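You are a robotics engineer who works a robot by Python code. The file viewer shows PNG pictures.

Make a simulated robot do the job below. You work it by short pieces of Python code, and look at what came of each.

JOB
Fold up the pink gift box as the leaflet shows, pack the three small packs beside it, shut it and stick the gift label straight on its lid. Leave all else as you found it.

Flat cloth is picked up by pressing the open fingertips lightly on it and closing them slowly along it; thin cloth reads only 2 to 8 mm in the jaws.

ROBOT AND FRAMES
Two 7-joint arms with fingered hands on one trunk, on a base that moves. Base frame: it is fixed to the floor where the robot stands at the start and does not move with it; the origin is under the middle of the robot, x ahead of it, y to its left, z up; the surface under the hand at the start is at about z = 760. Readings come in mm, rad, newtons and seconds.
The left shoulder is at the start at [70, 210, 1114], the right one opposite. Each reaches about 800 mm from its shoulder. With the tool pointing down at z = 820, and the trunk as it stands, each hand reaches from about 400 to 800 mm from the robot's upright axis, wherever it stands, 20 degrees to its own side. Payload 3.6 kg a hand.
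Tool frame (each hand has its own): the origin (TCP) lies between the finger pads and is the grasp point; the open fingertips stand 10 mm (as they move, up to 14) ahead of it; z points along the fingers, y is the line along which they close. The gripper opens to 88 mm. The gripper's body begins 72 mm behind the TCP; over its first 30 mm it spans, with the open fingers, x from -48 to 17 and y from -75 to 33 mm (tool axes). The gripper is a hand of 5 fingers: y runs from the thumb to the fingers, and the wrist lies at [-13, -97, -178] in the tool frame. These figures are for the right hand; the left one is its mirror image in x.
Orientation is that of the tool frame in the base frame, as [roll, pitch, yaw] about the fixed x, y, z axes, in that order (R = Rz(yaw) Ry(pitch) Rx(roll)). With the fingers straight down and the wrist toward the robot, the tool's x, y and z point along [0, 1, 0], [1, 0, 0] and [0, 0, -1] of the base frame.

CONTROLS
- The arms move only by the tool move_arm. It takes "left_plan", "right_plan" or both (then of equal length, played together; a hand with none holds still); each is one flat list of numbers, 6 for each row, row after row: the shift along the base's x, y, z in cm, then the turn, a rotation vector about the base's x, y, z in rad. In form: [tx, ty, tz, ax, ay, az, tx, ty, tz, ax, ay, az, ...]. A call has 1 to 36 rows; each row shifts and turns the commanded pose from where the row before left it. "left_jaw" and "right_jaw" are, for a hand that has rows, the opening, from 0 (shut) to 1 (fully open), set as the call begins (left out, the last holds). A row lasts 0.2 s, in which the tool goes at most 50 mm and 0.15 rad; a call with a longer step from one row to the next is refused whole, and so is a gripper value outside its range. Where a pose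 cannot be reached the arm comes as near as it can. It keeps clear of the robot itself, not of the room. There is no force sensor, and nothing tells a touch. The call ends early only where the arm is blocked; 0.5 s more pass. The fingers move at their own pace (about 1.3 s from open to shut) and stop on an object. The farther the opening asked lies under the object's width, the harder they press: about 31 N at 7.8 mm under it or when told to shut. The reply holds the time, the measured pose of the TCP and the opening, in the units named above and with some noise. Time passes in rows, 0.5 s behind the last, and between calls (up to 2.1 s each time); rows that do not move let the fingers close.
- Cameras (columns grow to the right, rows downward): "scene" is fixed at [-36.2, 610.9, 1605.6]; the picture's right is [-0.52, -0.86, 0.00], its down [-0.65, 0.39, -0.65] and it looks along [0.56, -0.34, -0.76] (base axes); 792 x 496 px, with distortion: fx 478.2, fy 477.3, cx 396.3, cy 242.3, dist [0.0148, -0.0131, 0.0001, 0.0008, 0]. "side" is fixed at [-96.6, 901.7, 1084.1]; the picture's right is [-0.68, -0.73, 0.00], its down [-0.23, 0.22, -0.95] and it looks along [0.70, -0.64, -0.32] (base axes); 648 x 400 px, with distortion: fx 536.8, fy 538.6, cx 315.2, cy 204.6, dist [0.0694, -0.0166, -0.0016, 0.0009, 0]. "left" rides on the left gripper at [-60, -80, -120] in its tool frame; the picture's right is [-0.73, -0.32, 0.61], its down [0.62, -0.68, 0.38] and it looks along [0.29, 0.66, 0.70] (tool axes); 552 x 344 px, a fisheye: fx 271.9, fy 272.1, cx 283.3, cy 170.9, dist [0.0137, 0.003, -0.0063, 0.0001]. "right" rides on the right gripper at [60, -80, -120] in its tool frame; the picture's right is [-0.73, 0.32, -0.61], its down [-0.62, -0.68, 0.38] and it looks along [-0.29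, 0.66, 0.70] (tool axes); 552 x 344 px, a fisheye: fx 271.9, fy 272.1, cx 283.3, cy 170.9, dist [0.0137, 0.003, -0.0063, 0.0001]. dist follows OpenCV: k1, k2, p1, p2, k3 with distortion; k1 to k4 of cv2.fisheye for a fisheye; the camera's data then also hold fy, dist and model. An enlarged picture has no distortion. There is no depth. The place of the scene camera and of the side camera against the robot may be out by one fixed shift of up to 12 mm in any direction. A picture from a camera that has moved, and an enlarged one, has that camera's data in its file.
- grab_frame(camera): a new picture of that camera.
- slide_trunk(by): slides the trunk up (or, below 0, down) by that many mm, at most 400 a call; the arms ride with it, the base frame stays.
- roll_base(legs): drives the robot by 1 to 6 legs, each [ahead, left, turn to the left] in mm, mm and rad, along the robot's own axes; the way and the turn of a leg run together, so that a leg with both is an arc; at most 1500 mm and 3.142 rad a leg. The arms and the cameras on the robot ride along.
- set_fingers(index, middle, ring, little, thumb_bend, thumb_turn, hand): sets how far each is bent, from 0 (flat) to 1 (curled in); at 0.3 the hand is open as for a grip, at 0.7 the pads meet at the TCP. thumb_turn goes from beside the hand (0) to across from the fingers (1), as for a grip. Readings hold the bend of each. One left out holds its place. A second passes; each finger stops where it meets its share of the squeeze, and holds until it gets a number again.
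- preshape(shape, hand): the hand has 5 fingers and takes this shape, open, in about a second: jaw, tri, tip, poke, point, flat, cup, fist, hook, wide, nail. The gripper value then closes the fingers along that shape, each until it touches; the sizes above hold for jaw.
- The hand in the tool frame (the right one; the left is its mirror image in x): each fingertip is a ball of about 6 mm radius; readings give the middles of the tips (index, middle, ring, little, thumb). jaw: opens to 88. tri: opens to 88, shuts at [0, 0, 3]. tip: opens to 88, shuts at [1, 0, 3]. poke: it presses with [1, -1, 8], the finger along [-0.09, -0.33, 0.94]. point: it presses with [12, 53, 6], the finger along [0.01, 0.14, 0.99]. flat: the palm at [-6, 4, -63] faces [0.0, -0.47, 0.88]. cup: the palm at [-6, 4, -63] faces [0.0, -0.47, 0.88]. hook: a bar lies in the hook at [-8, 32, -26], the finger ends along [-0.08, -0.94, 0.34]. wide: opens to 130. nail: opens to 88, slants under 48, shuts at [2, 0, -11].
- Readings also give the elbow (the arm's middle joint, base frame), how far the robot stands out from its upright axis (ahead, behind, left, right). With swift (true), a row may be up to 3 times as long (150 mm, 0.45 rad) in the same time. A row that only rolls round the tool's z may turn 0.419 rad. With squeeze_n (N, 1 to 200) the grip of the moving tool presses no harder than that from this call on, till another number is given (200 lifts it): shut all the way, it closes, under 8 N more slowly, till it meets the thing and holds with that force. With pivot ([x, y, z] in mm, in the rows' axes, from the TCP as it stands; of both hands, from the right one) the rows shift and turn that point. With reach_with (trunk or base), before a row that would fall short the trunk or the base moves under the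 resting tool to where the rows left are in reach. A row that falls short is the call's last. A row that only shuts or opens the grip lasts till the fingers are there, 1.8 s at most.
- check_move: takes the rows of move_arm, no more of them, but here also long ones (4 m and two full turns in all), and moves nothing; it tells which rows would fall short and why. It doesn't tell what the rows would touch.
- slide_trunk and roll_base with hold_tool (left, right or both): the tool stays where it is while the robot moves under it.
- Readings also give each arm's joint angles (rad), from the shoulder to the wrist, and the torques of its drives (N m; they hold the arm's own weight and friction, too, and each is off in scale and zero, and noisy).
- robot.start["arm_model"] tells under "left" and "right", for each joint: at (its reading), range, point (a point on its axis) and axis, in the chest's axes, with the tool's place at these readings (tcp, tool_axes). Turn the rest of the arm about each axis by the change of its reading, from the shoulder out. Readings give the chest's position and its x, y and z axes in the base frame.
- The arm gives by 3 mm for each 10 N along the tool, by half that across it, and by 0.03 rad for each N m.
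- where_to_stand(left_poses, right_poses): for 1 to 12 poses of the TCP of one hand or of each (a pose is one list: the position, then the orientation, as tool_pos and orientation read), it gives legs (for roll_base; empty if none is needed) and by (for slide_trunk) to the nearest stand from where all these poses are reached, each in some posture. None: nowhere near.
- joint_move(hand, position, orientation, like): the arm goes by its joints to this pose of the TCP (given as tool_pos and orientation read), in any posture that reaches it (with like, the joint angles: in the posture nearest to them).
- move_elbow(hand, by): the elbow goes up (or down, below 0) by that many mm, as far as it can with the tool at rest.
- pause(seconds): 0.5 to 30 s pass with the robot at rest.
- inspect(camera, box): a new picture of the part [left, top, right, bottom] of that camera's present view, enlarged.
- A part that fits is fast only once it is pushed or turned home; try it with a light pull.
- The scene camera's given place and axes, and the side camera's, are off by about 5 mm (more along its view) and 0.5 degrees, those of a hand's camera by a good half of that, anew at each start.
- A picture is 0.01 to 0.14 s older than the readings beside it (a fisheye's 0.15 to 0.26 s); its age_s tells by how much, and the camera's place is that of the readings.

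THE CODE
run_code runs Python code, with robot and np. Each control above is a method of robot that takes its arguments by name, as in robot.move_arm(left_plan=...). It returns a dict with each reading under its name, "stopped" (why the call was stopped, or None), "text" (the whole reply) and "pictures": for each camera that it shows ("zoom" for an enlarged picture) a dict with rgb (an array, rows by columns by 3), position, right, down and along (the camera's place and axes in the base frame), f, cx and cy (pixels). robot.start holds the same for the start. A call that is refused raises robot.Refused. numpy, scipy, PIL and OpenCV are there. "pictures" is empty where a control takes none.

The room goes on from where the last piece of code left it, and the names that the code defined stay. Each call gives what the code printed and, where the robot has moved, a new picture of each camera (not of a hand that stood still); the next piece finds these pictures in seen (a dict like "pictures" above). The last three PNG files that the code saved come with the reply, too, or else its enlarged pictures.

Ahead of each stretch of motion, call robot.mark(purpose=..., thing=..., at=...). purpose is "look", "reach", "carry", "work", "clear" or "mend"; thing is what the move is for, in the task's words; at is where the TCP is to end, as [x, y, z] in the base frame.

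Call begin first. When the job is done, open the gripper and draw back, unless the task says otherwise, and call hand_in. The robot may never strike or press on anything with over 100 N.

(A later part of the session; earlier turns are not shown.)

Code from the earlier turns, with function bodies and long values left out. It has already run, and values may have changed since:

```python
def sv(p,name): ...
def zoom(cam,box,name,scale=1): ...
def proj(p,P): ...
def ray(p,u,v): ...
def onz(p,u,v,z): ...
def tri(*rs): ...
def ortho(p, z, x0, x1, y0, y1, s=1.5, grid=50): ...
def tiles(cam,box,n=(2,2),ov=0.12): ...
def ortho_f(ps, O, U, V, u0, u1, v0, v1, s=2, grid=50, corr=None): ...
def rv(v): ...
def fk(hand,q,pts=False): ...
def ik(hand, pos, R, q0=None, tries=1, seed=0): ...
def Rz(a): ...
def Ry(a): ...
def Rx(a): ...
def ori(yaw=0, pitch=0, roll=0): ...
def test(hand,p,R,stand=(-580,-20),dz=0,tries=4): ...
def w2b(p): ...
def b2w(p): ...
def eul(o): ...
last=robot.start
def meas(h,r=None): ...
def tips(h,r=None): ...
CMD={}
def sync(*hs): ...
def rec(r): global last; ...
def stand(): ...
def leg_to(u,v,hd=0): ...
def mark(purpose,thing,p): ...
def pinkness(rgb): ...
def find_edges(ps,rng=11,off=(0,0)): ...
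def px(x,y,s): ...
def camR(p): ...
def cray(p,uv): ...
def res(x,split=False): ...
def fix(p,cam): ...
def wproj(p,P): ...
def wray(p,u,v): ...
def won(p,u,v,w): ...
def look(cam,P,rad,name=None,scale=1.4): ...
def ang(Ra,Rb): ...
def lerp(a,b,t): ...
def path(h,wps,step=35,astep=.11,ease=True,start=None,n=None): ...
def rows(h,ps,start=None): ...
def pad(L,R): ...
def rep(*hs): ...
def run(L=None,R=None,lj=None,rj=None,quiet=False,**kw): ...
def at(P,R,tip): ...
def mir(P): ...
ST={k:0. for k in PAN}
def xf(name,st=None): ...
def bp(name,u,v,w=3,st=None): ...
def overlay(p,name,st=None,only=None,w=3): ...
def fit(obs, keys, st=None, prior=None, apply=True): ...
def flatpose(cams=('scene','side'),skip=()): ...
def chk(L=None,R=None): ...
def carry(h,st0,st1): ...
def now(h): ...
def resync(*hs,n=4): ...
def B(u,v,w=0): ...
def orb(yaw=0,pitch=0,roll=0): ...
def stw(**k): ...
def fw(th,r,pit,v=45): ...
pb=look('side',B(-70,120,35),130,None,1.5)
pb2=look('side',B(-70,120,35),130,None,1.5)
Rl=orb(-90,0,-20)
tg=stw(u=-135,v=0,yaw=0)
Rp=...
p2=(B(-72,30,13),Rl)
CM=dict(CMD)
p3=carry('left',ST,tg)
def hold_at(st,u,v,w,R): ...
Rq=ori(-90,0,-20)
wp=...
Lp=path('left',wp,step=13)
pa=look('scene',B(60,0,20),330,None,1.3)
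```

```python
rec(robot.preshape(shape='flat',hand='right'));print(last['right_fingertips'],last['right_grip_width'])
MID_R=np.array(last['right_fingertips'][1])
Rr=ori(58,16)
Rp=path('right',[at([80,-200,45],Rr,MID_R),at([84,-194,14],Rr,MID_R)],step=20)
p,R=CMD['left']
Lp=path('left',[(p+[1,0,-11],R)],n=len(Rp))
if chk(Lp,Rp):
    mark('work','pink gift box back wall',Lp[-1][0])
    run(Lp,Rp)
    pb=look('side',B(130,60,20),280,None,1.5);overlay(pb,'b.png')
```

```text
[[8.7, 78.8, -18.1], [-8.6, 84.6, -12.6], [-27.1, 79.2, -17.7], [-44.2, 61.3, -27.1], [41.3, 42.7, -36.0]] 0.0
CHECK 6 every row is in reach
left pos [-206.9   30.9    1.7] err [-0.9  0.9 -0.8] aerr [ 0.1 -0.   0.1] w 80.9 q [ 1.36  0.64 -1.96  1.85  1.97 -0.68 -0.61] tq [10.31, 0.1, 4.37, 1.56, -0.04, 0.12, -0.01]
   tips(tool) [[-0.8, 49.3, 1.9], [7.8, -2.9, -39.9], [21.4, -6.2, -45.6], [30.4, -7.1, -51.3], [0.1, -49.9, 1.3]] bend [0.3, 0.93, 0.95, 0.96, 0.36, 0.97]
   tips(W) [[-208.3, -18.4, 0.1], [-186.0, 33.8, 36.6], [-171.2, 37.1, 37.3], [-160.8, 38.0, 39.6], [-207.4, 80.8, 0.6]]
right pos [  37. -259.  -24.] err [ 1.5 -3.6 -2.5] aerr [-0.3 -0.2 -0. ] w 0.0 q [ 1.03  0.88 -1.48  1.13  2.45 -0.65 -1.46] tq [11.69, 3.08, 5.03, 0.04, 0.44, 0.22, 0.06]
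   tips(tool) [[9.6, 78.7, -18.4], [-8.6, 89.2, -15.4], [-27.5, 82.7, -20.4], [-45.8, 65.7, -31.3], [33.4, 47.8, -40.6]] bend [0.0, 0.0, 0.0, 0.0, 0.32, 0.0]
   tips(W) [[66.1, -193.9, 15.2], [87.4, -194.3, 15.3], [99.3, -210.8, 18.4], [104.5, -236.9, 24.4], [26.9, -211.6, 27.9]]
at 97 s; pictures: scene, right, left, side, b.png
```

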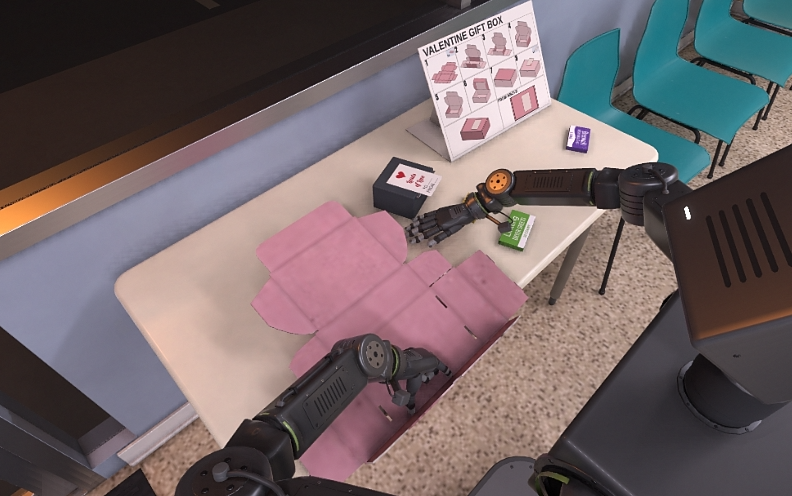

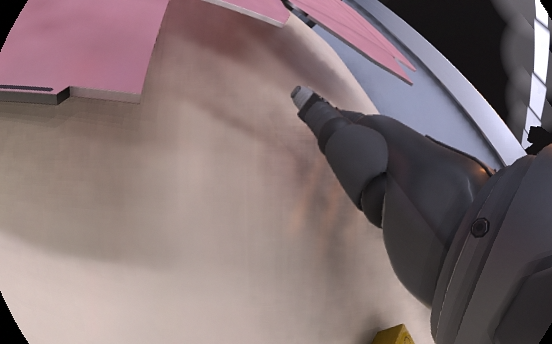

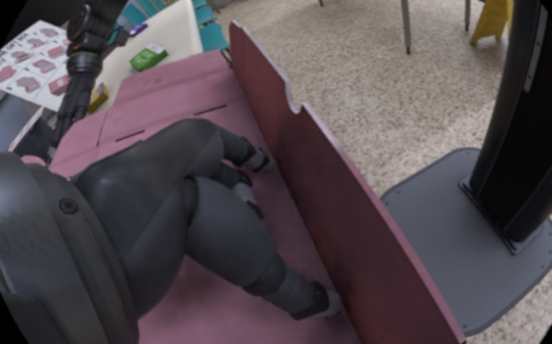

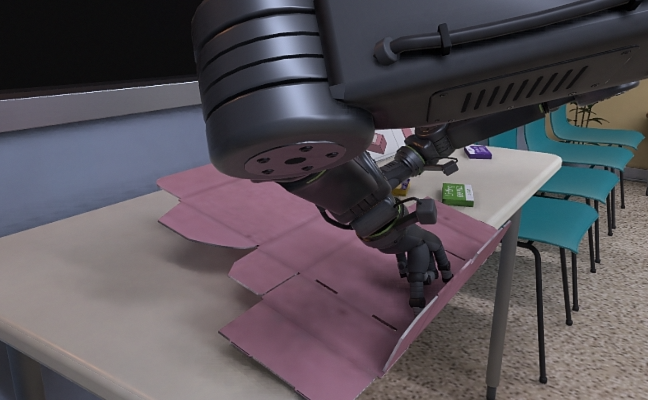

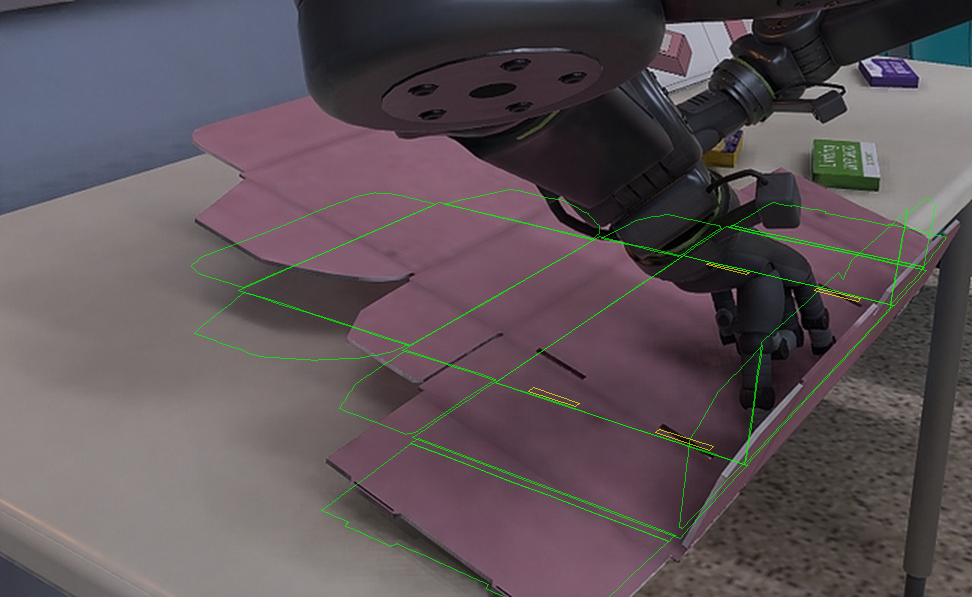

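```python
S_flat=dict(ST)
ST.update(ry=-13,w=9)
fit([(pb,(195,220),'wL',(277,176,3)),(pb,(561,364),'base',(41.5,116.7,3)),(pb,(327,459),'IL',(73,274,3)),(pb,(412,274),'wL',(154,111,3)),(pb,(502,333),'SL',(80.5,119,3)),(pb,(242,176),'lid',(305.5,112.5,3)),(pb,(347,341),'eBL',(134,196,3)),(pb,(799,381),'F',(-151,119.5,3))],['ry','w','u','B','lid','F'])
overlay(pb,'b.png')
print(bp('wR',218,-176,0),bp('wR',277,-176,0),bp('lid',250,-100,0),bp('eBR',134,-196,0))
```

```text
{'ry': -15.7, 'w': 10.6, 'u': -135.4, 'B': -2.6, 'lid': 1.1, 'F': 84.3} res [0.3 0.6 0.4 2.  0.9 0.8 1.7 0.1]
[  77.06 -173.53   64.57] [ 134.26 -173.1    79.02] [107.51 -97.3   72.41] [  -4.34 -194.14   44.32]
at 97 s; pictures: b.png
```

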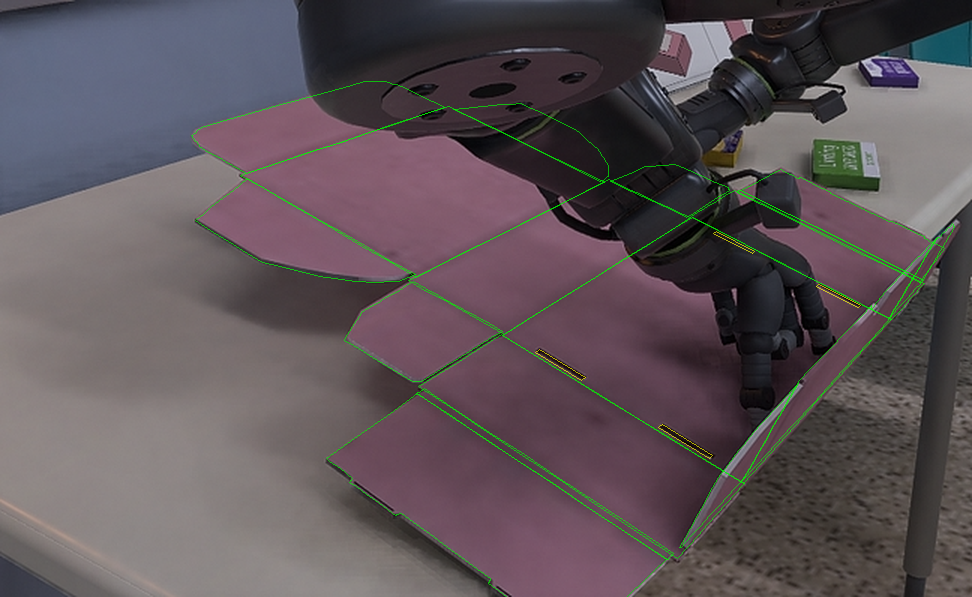

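```python
resync('right',n=2)
MID_R=np.array(last['right_fingertips'][1])
Rr=ori(60,18)
Rp=path('right',[at([122,-128,18],Rr,MID_R)],step=22)
mark('reach','pink gift box back wall',Rp[-1][0])
run(None,Rp,quiet=True)
ST.update(S_flat);ST['F']=84.3
p,R=CMD['left']
Rh=orb(-88,0,4)
Lp=path('left',[(p+[0,0,13],R),(B(-40,10,32),orb(-89,0,-10)),(B(22,-32,34),Rh),(B(22,-32,14),Rh),(B(22,-32,7.5),Rh)],step=14)
if chk(Lp):
    mark('work','pink gift box base',Lp[-1][0])
    run(Lp,None);rep('right')
    ST['B']=12
    pa=look('scene',B(130,-30,20),300,None,1.3);overlay(pa,'a.png')
```

```text
CHECK 13 every row is in reach
left pos [-111.7  -32.5    9.2] err [ 0.  -1.6  1.7] aerr [-0.  0. -0.] w 76.7 q [ 1.5   0.43 -2.05  1.75  1.48 -0.44 -0.23] tq [9.2, -0.11, 2.79, 0.78, -0.03, -0.4, -0.04]
   tips(tool) [[0.2, 50.4, 1.1], [7.8, -2.9, -39.9], [21.4, -6.2, -45.6], [30.4, -7.1, -51.3], [0.9, -50.9, 0.6]] bend [0.31, 0.93, 0.95, 0.96, 0.34, 0.98]
   tips(W) [[-109.2, -82.9, 8.2], [-106.7, -29.4, 49.6], [-93.7, -25.5, 56.2], [-85.2, -24.3, 62.5], [-112.9, 18.4, 8.7]]
right pos [  75.7 -194.1  -26.2] err [ 1.2 -1.1 -2. ] aerr [-0.   0.2 -0.4] w 0.0 q [ 1.04  0.66 -1.44  0.93  2.42 -0.68 -1.45] tq [14.96, 1.2, 5.55, 0.16, 0.85, 0.08, 0.12]
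   tips(tool) [[9.6, 80.2, -19.0], [-8.5, 87.8, -13.2], [-27.5, 82.7, -20.4], [-45.8, 65.7, -31.3], [34.3, 47.9, -39.4]] bend [0.0, 0.01, 0.0, 0.0, 0.32, 0.0]
   tips(W) [[103.2, -128.5, 16.5], [123.4, -129.9, 13.3], [136.2, -145.6, 18.5], [142.1, -171.8, 23.6], [63.2, -147.9, 26.1]]
at 105 s; pictures: scene, right, left, side, a.png
```

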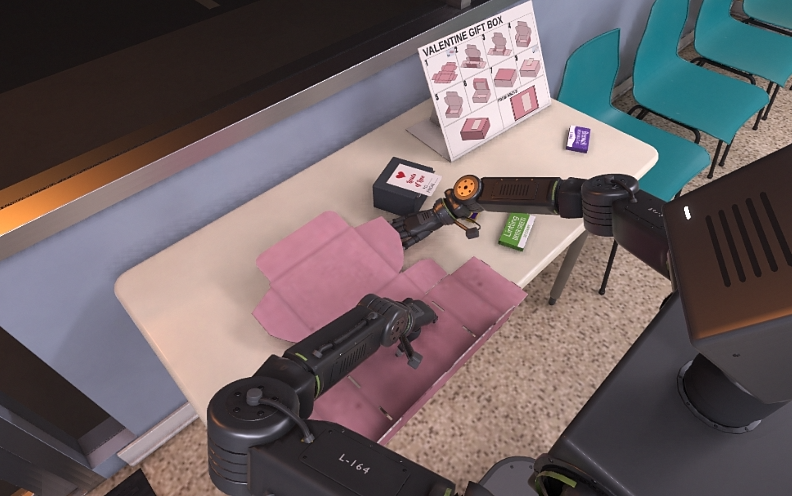

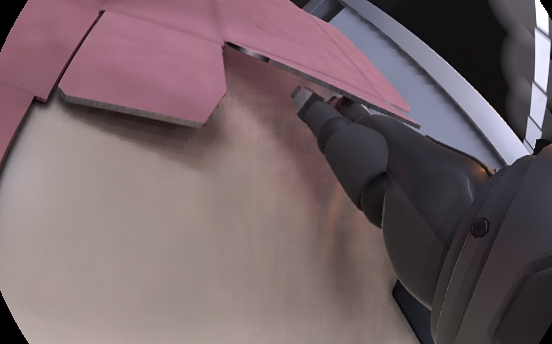

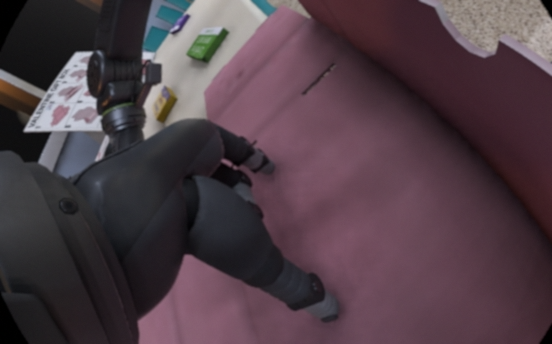

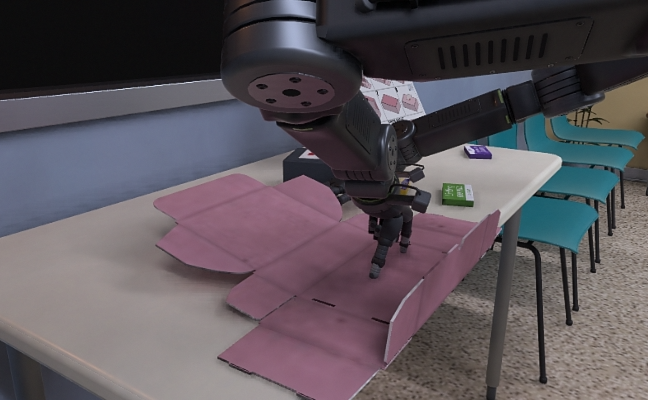

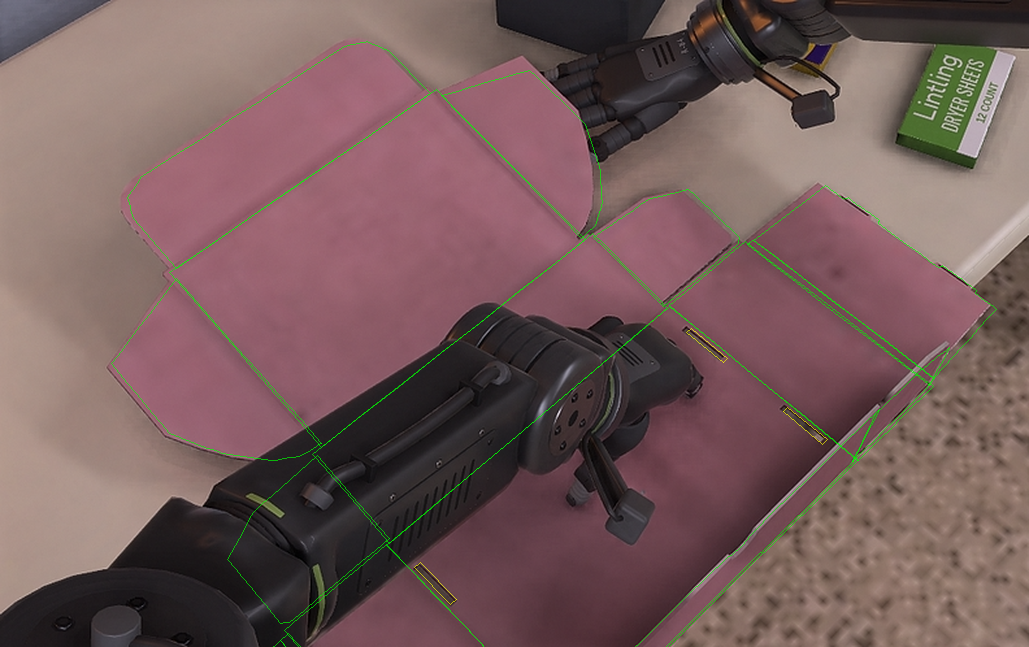

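```python
THF_R=np.array([34,47.9,-39.8])
def bw(th,lid=None,yaw=None,v=-110,u=232):
    lid=np.interp(th,[10,30,80,128],[4,16,17,20]) if lid is None else lid
    return at(bp('lid',u,v,-7,stw(B=th,lid=lid)),ori(np.interp(th,[15,80],[62,70]) if yaw is None else yaw,16),THF_R)
Rp=path('right',[bw(14,v=-130,u=220)]+[bw(t) for t in (22,30,40,50,60,70,78)],step=20)
Lp=[(CMD['left'][0]+[0,0,-2],CMD['left'][1])]
if chk(Lp,Rp):
    mark('work','pink gift box back wall',Rp[-1][0])
    run(Lp,Rp)
    ST.update(B=78,lid=17,wR=25)
    pa=look('scene',B(60,0,120),300,None,1.3);overlay(pa,'a.png')
    pb=look('side',B(60,100,100),250,None,1.5);overlay(pb,'b.png')
```

```text
CHECK 12 every row is in reach
left pos [-112.1  -33.5   10.6] err [-0.4 -2.5  5.1] aerr [-0.8 -0.2  0.2] w 76.2 q [ 1.49  0.43 -2.04  1.75  1.47 -0.43 -0.23] tq [6.87, -0.38, -0.26, -0.36, -0.44, -1.33, -0.25]
   tips(tool) [[0.3, 44.3, 3.4], [7.8, -2.9, -39.9], [21.4, -6.2, -45.6], [30.4, -7.1, -51.3], [1.2, -49.0, 1.5]] bend [0.35, 0.93, 0.95, 0.96, 0.34, 0.98]
   tips(W) [[-109.5, -77.7, 7.9], [-107.3, -29.8, 50.9], [-94.3, -25.8, 57.6], [-85.8, -24.4, 63.9], [-113.0, 15.5, 8.5]]
right pos [ -15.1 -151.1  100.6] err [ 2.1  2.  -0.8] aerr [ 0.   0.3 -0.6] w 0.0 q [ 1.37  0.97 -1.67  1.66  2.18 -0.59 -0.97] tq [10.64, 0.09, 5.98, 0.05, 0.49, 0.07, -0.05]
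   tips(tool) [[9.7, 80.4, -19.3], [-8.5, 87.8, -13.2], [-27.5, 82.7, -20.4], [-45.8, 65.7, -31.3], [35.6, 46.9, -40.5]] bend [0.0, 0.0, 0.0, 0.0, 0.7, 0.0]
   tips(W) [[1.6, -80.4, 141.3], [21.7, -78.6, 137.3], [37.1, -91.8, 142.8], [47.3, -116.4, 148.5], [-36.1, -106.8, 152.6]]
at 110 s; pictures: scene, right, left, side, a.png, b.png
```

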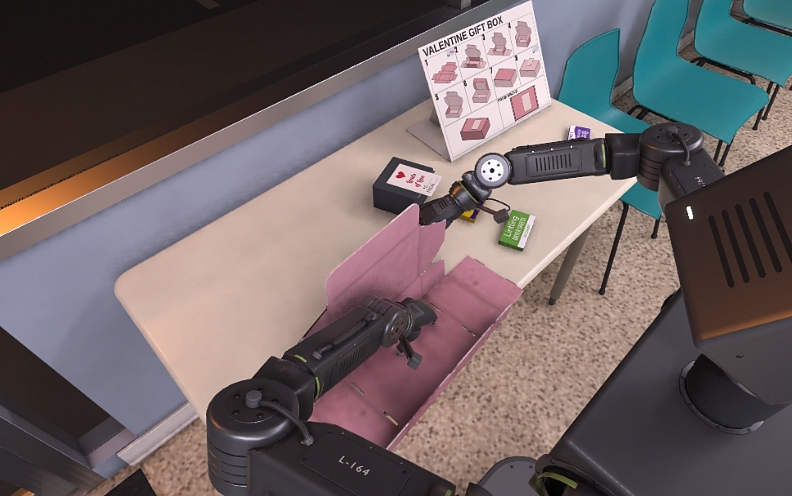

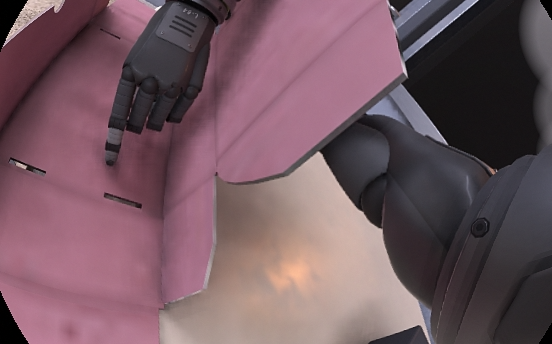

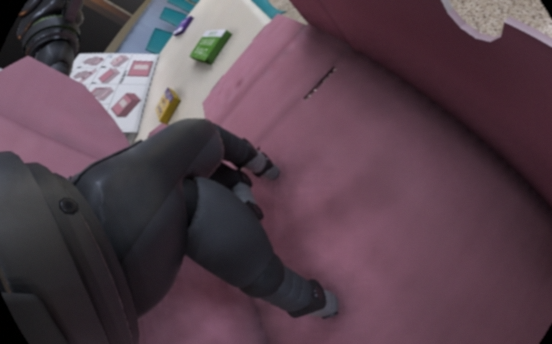

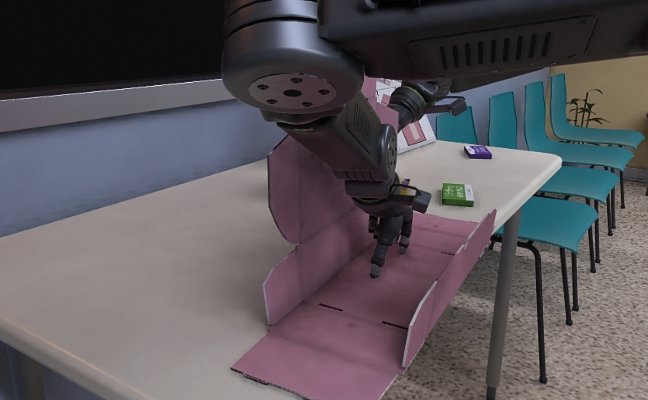

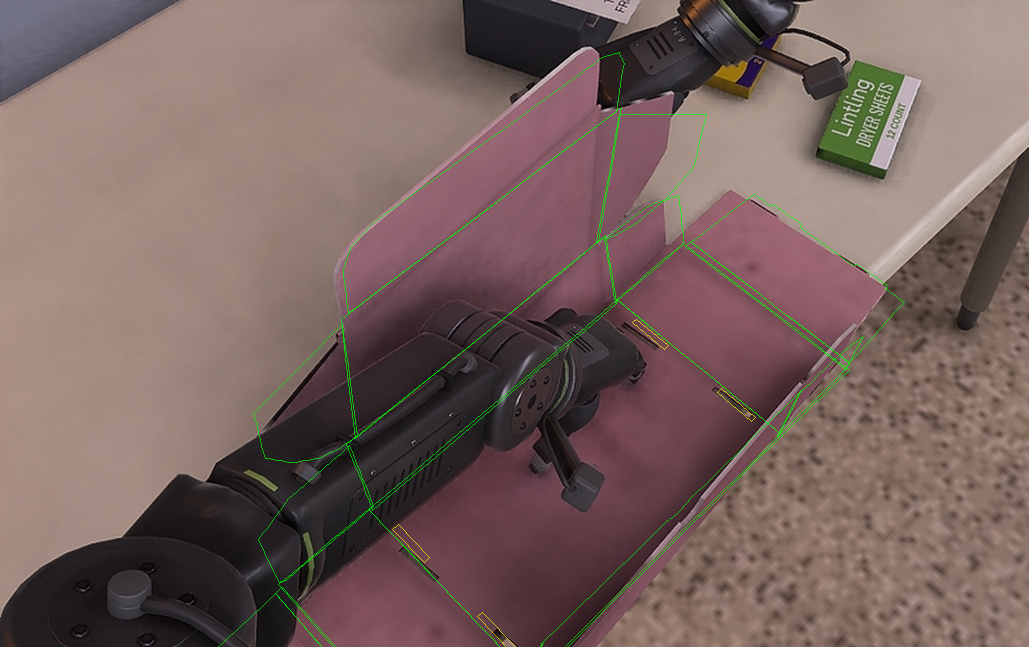

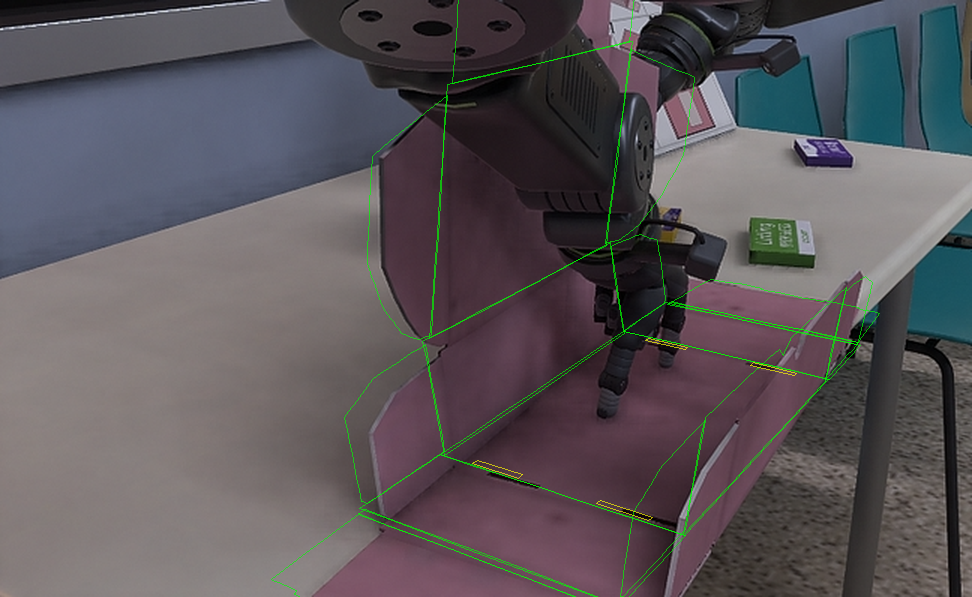

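```python
fit([(pa,(640,335),'base',(41.5,-116.7,3)),(pa,(729,405),'base',(-41.5,-116.7,3)),(pa,(730,191),'IR',(73,-274,3)),(pa,(886,286),'IR',(-73,-274,3)),(pb,(517,480),'base',(41.5,116.7,3)),(pb,(380,530),'SL',(80,197,3)),
(pb,(374,432),'eBL',(134,196,3)),(pb,(441,351),'B',(152,119.5,3)),(pb,(384,152),'wL',(277,176,3)),(pb,(385,272),'wL',(218,176,3)),(pa,(599,108),'lid',(305.5,-112.5,3)),(pa,(671,94),'wR',(277,-176,3)),(pb,(679,517),'F',(-132,194.7,3)),(pb,(736,420),'F',(-151,119.5,3))],['u','v','yaw','B','lid','wR','F'])
overlay(pa,'a.png')
pc=look('right',B(70,-100,70),130,None,1.5);overlay(pc,'b.png')
```

```text
{'u': -139.4, 'v': 3.9, 'yaw': 5.2, 'B': 82.3, 'lid': 8.2, 'wR': 12.2, 'F': 84.9} res [1.1 3.2 1.3 1.2 1.7 1.3 2.4 1.6 4.4 0.7 1.3 1.  2.  0.7]
at 113 s; pictures: a.png, b.png
```

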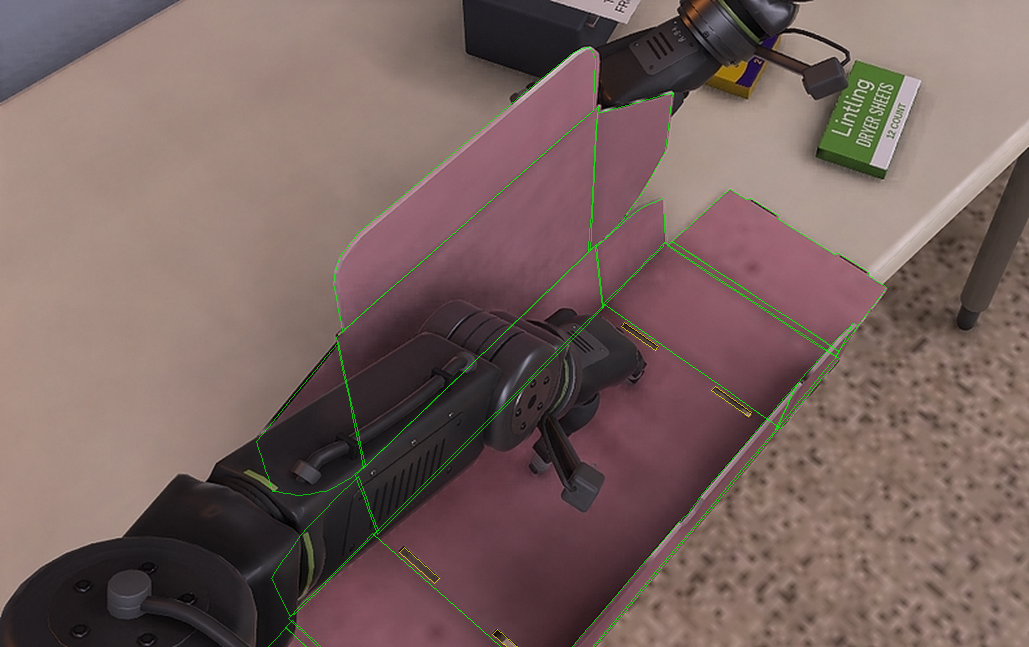

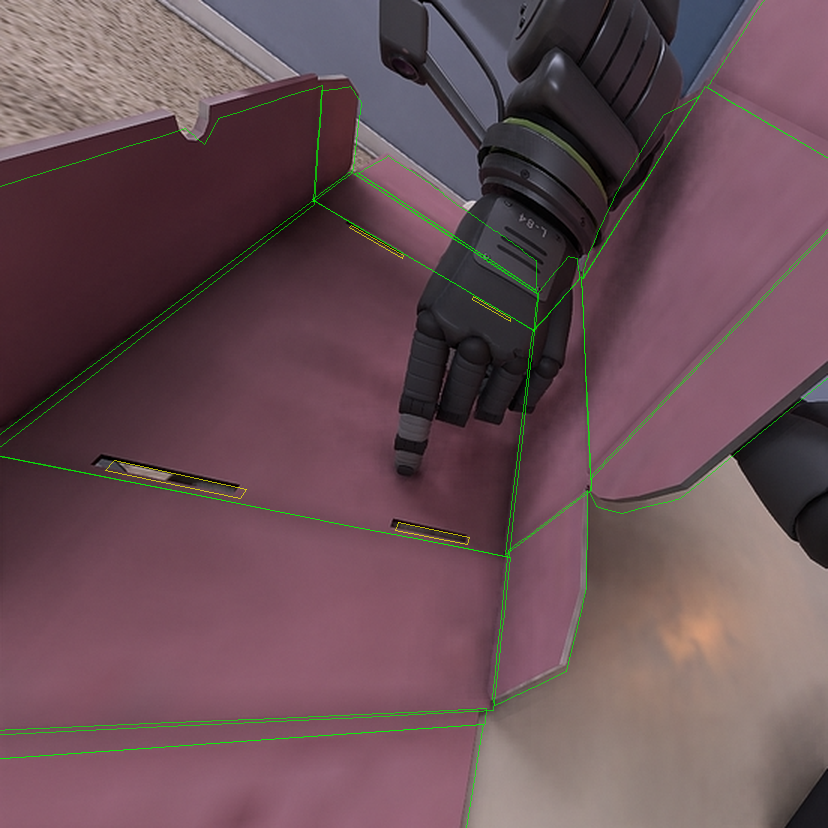

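```python
ST.update(u=-140.3,v=4)
Rp=path('right',[bw(66,lid=4,v=-122),bw(50,lid=0,v=-150),at(B(150,-235,110),ori(55,12),THF_R),at([-60,-260,90],ori(35,0),THF_R)],step=32)
p,R=CMD['left']
Lp=[(p,R)]*2+path('left',[(p+[0,0,60],R),(B(30,-10,190),orb(-70,-2,0)),(B(110,-10,275),orb(-50,-4,0))],step=38)
if chk(Lp,Rp):
    mark('clear','pink gift box back wall',Rp[-1][0])
    run(Lp,Rp)
    rec(robot.preshape(shape='jaw',hand='right'))
    ST.update(B=52,lid=0,wR=0)
    pa=look('scene',B(100,0,100),330,None,1.3);overlay(pa,'a.png')
    pb=look('side',B(80,100,100),290,None,1.5);overlay(pb,'b.png')
```

```text
CHECK 12 every row is in reach
left pos [-31.1   1.3 273.2] err [-1.2 -2.6 -1.8] aerr [0.2 0.2 0. ] w 83.3 q [ 2.04  0.48 -1.86  1.73  1.72 -0.92  0.47] tq [12.82, -0.93, 6.28, -1.3, -0.21, 0.38, 0.05]
   tips(tool) [[-0.5, 48.4, 1.7], [7.8, -2.9, -39.9], [21.4, -6.2, -45.6], [30.4, -7.1, -51.3], [0.5, -50.1, 0.6]] bend [0.31, 0.93, 0.95, 0.96, 0.34, 0.98]
   tips(W) [[2.7, -33.0, 268.0], [-25.6, 6.8, 313.2], [-18.0, 18.5, 319.2], [-12.0, 25.2, 324.9], [-66.2, 36.9, 276.3]]
right pos [ -76.  -312.9   48.9] err [ 3.7  2.4 -1.3] aerr [-0.1 -0.2 -0.3] w 80.7 q [ 1.57  1.35 -2.    1.92  1.4  -0.51  0.01] tq [7.29, -0.31, 5.73, -0.15, 0.04, 0.58, 0.07]
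   tips(tool) [[9.8, 80.8, -21.5], [-8.7, 87.2, -14.4], [-27.5, 82.7, -20.4], [-45.6, 65.3, -32.4], [35.5, 47.8, -41.0]] bend [0.0, 0.0, 0.0, 0.0, 0.32, 0.0]
   tips(W) [[-15.2, -258.9, 70.6], [0.6, -270.4, 63.6], [7.6, -288.4, 69.6], [3.5, -313.2, 81.6], [-57.1, -256.5, 89.9]]
at 119 s; pictures: scene, right, left, side, a.png, b.png
```

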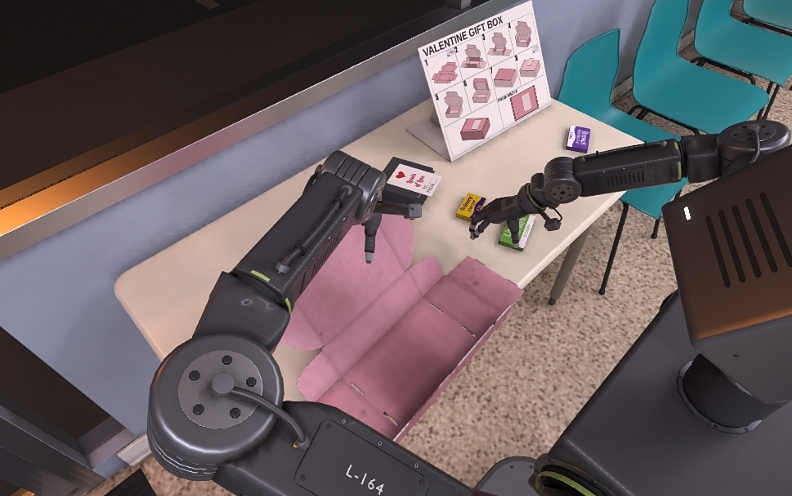

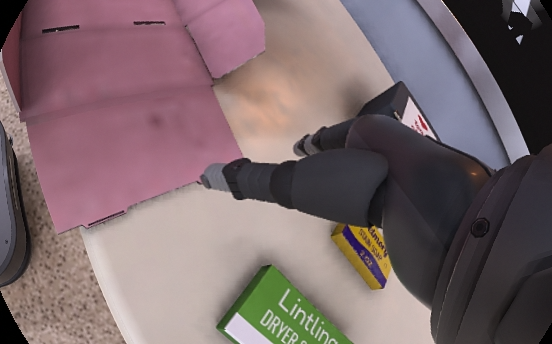

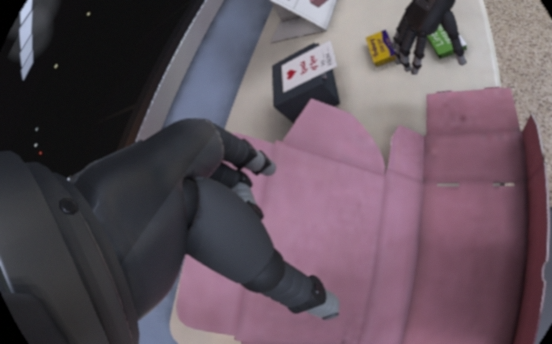

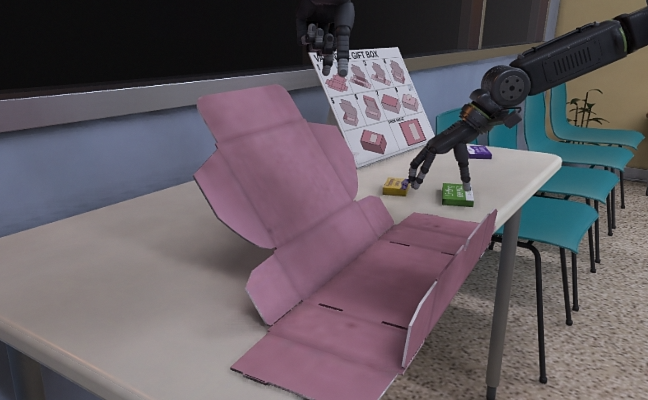

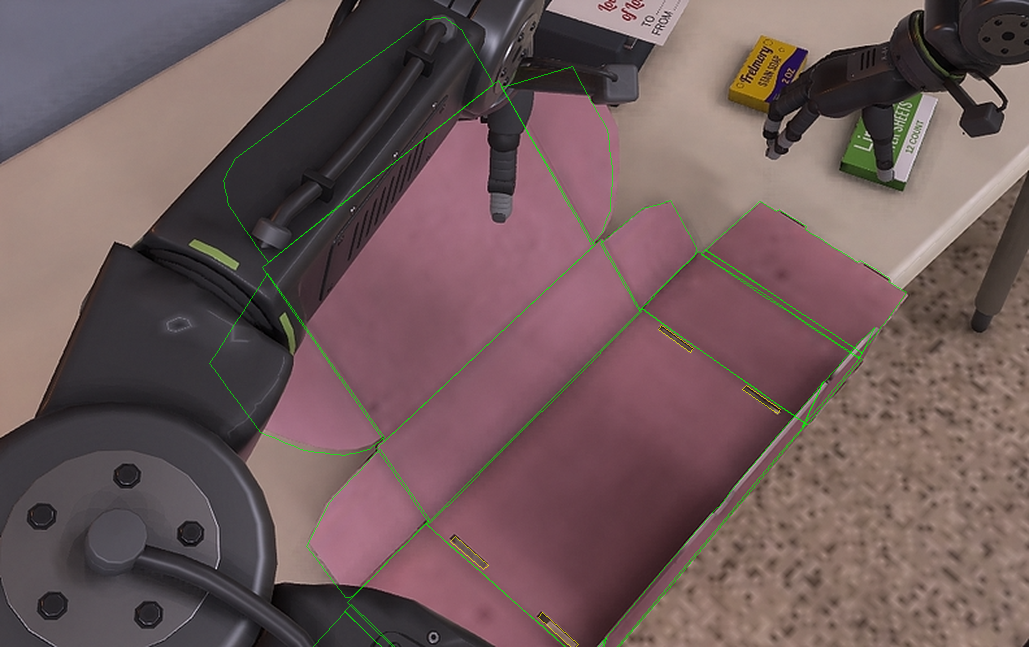

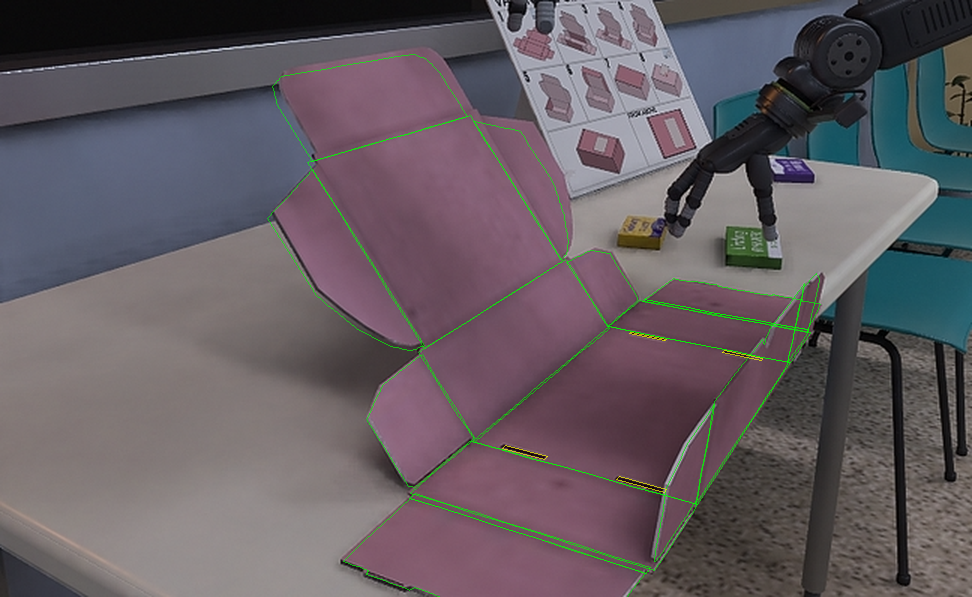

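```python
fit([(pb,(274,211),'wL',(277,176,3)),(pb,(324,289),'wL',(218,176,3)),(pb,(316,161),'lid',(305.5,112.5,3)),(pb,(531,122),'wR',(277,-176,3)),(pb,(564,168),'wR',(218,-176,3)),(pb,(478,111),'lid',(305.5,-112.5,3)),(pb,(369,417),'eBL',(134,196,3)),(pa,(670,200),'eBR',(134,-196,3)),(pb,(281,82),'tuck',(367,101,3)),(pb,(435,52),'tuck',(367,-101,3))],['B','lid','wL','wR','tuck'])
resync(n=2)
IXo_L=np.array([-0.5,48.4,1.7])
def top(th,lid,tk,yaw,roll,v=-55,u=358,off=-6.5): return at(bp('tuck',u,v,off,stw(B=th,lid=lid,tuck=ST['tuck']+tk)),orb(yaw,-6,roll),IXo_L)
e=top(ST['B'],ST['lid'],0,-42,0,off=-16)
Lp=path('left',[(e[0]+[5,0,50],e[1]),e],step=30)
Rh=orb(12,1)
Rp=path('right',[(B(12,-240,45),Rh),(B(12,-240,16),Rh),(B(12,-240,7.5),Rh)],step=18,n=len(Lp))
wp=[top(t,np.interp(t,[52,75,125],[ST['lid'],10,12]),np.interp(t,[52,75],[0,3]),np.interp(t,[52,125],[-42,-62]),np.interp(t,[52,125],[0,-28])) for t in (56,65,75,85,95,105,115,125)]
print(e[0],wp[-1][0])
chk(Lp+path('left',wp,start=e),Rp)
```

```text
{'B': 54.9, 'lid': -1.7, 'wL': 2.4, 'wR': 10.4, 'tuck': 1.9} res [1.4 1.  2.6 2.3 7.3 2.3 0.7 2.6 1.8 1. ]
[ 83.18   1.52 223.41] [-268.82  -18.59  210.01]
CHECK 20 every row is in reach
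at 119 s; pictures: scene, side
```

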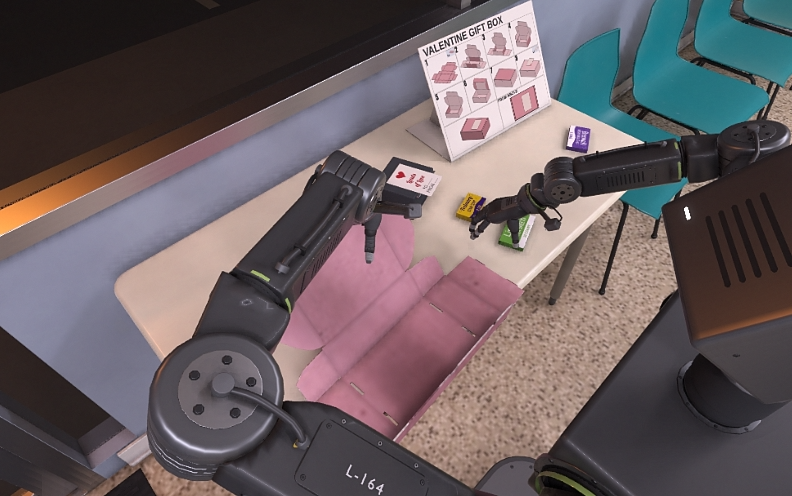

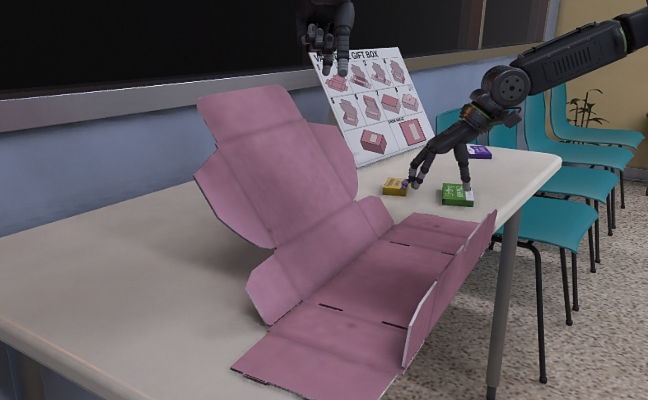

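```python
def top(th,lid,tk,yaw,roll,v=-55,gap=0):
    s=stw(B=th,lid=lid,tuck=ST['tuck']+tk);a=th+lid+s['tuck']
    if a<88: P=bp('tuck',374,v,0,s)+Rz(ST['yaw'])@np.array([7.5+gap,0,-12])
    else: P=bp('tuck',np.interp(a,[88,135],[362,356]),v,-6.5-gap,s)
    return at(P,orb(yaw,-6,roll),IXo_L)
e=top(ST['B'],ST['lid'],0,-42,0,gap=10)
Lp=path('left',[(e[0]+[0,0,38],e[1]),e],step=28)
Rh=orb(27,1)
Rp=path('right',[(B(14,-242,45),Rh),(B(14,-242,16),Rh),(B(14,-242,7.5),Rh)],step=18,n=len(Lp))
mark('reach','pink gift box lid',Lp[-1][0])
run(Lp,Rp)
pb=look('side',bp('tuck',374,-55),90,None,1.2);overlay(pb,'b.png')
```

```text
left pos [ 95.9   2.9 233.5] err [-0.8  0.2 -0.2] aerr [-0.1 -0.5 -0.2] w 83.3 q [ 1.83  0.22 -1.84  1.06  1.8  -0.97  0.18] tq [14.86, -0.26, 5.49, -1.41, -0.14, 0.48, 0.06]
   tips(tool) [[-0.5, 48.4, 1.7], [7.8, -2.9, -39.9], [21.4, -6.2, -45.6], [30.4, -7.1, -51.3], [0.5, -50.1, 0.6]] bend [0.31, 0.93, 0.95, 0.96, 0.34, 0.98]
   tips(W) [[133.9, -26.4, 227.1], [101.3, 8.4, 273.6], [107.3, 20.9, 279.6], [112.4, 28.3, 285.4], [56.3, 33.4, 237.8]]
right pos [-106.1 -235.2   10.8] err [-1.4  0.6  3.3] aerr [ 0.2 -0.5  0.1] w 82.6 q [ 1.38  1.24 -1.96  2.1   0.72 -0.54  0.74] tq [3.72, 0.64, 1.85, -0.74, 0.18, -0.36, 0.04]
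   tips(tool) [[4.9, 50.3, 2.2], [-9.1, 50.1, 3.3], [-23.1, 49.5, -1.0], [-36.5, 48.1, -15.2], [-0.8, -51.6, 1.6]] bend [0.3, 0.3, 0.3, 0.3, 0.34, 0.97]
   tips(W) [[-66.1, -204.2, 10.0], [-58.8, -216.1, 8.9], [-51.9, -228.3, 13.2], [-46.3, -240.5, 27.4], [-149.2, -263.4, 7.9]]
at 121 s; pictures: scene, right, left, side, b.png
```

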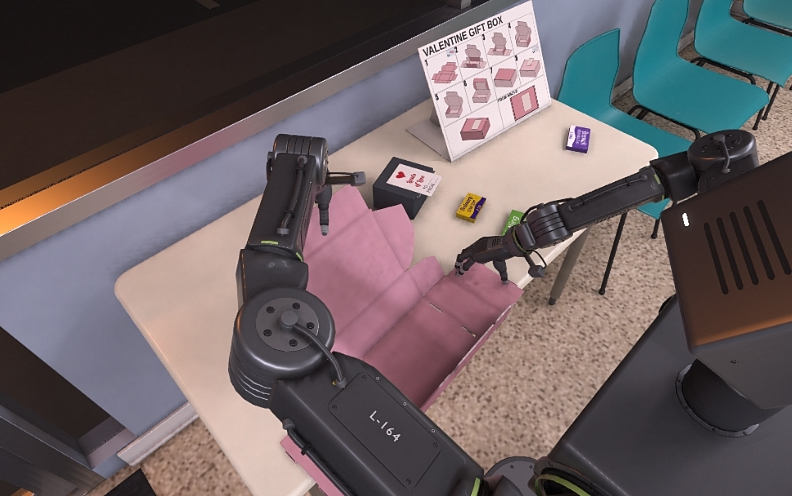

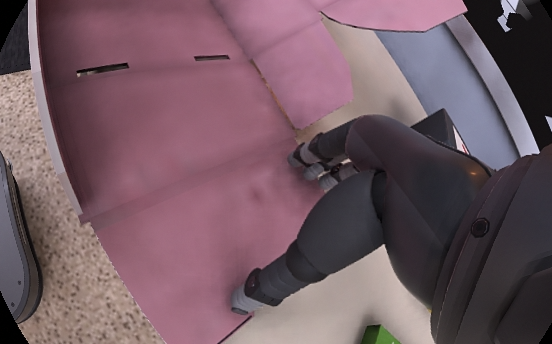

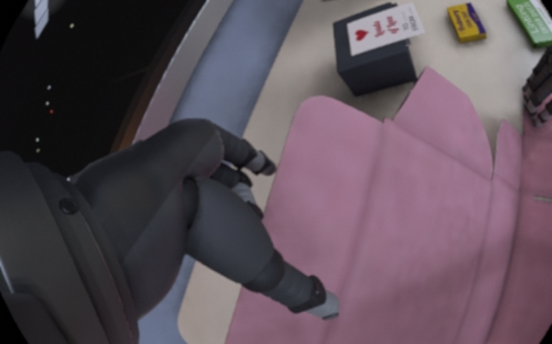

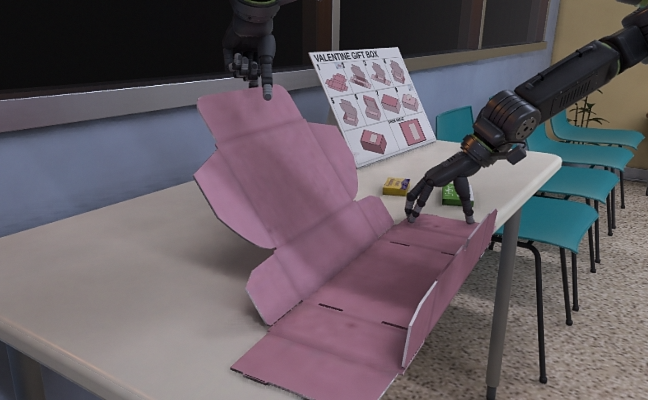

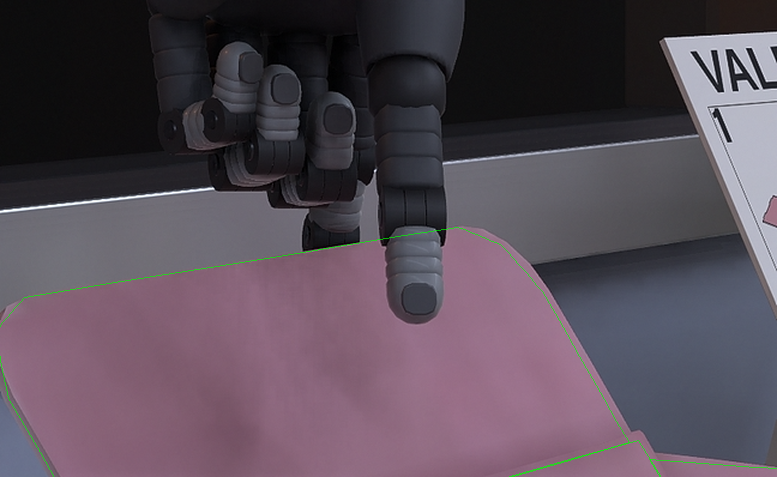

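```python
def tp(t): return top(t,np.interp(t,[55,82,125],[-1.7,10,12]),np.interp(t,[55,82],[0,3]),np.interp(t,[55,125],[-42,-62]),np.interp(t,[55,125],[0,-28]))
Lp=path('left',[tp(t) for t in (55,60,66,73,80,88,96,104,110)],step=28)
mark('work','pink gift box back wall',Lp[-1][0])
run(Lp);rep('right')
s=stw(B=110,lid=11,tuck=5)
pb=look('side',B(20,100,90),230,None,1.5);overlay(pb,'b.png',s)
pc=look('right',B(40,-130,30),110,None,1.4);overlay(pc,'c.png',s)
```

```text
left pos [-212.1  -15.8  252.2] err [-1.1 -0.5 -1. ] aerr [-0.  -0.3  0.1] w 76.3 q [ 1.98  0.7  -1.76  2.24  1.84 -0.78  0.69] tq [9.24, -1.57, 5.46, -0.75, -0.04, 0.4, 0.04]
   tips(tool) [[0.1, 39.7, 3.4], [7.8, -2.9, -39.9], [21.4, -6.2, -45.6], [30.4, -7.1, -51.3], [0.5, -50.1, 0.6]] bend [0.39, 0.93, 0.95, 0.96, 0.34, 0.98]
   tips(W) [[-190.3, -48.5, 245.3], [-193.9, -3.3, 286.5], [-183.7, 7.9, 287.0], [-175.6, 14.6, 289.0], [-240.8, 25.1, 256.2]]
right pos [-106.1 -235.4   11.3] err [-1.5  0.4  3.8] aerr [ 0.1 -0.6  0.1] w 78.4 q [ 1.38  1.24 -1.96  2.1   0.72 -0.54  0.74] tq [3.88, -0.4, 1.78, -0.4, 0.35, -0.19, 0.02]
   tips(tool) [[4.9, 50.3, 2.2], [-9.1, 50.1, 3.3], [-23.1, 49.5, -1.0], [-36.5, 48.1, -15.2], [-0.3, -48.0, 0.8]] bend [0.3, 0.3, 0.3, 0.3, 0.38, 0.97]
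   tips(W) [[-66.2, -204.3, 10.4], [-58.8, -216.3, 9.4], [-52.0, -228.5, 13.7], [-46.3, -240.7, 27.9], [-146.5, -261.3, 9.3]]
at 127 s; pictures: scene, right, left, side, b.png, c.png
```

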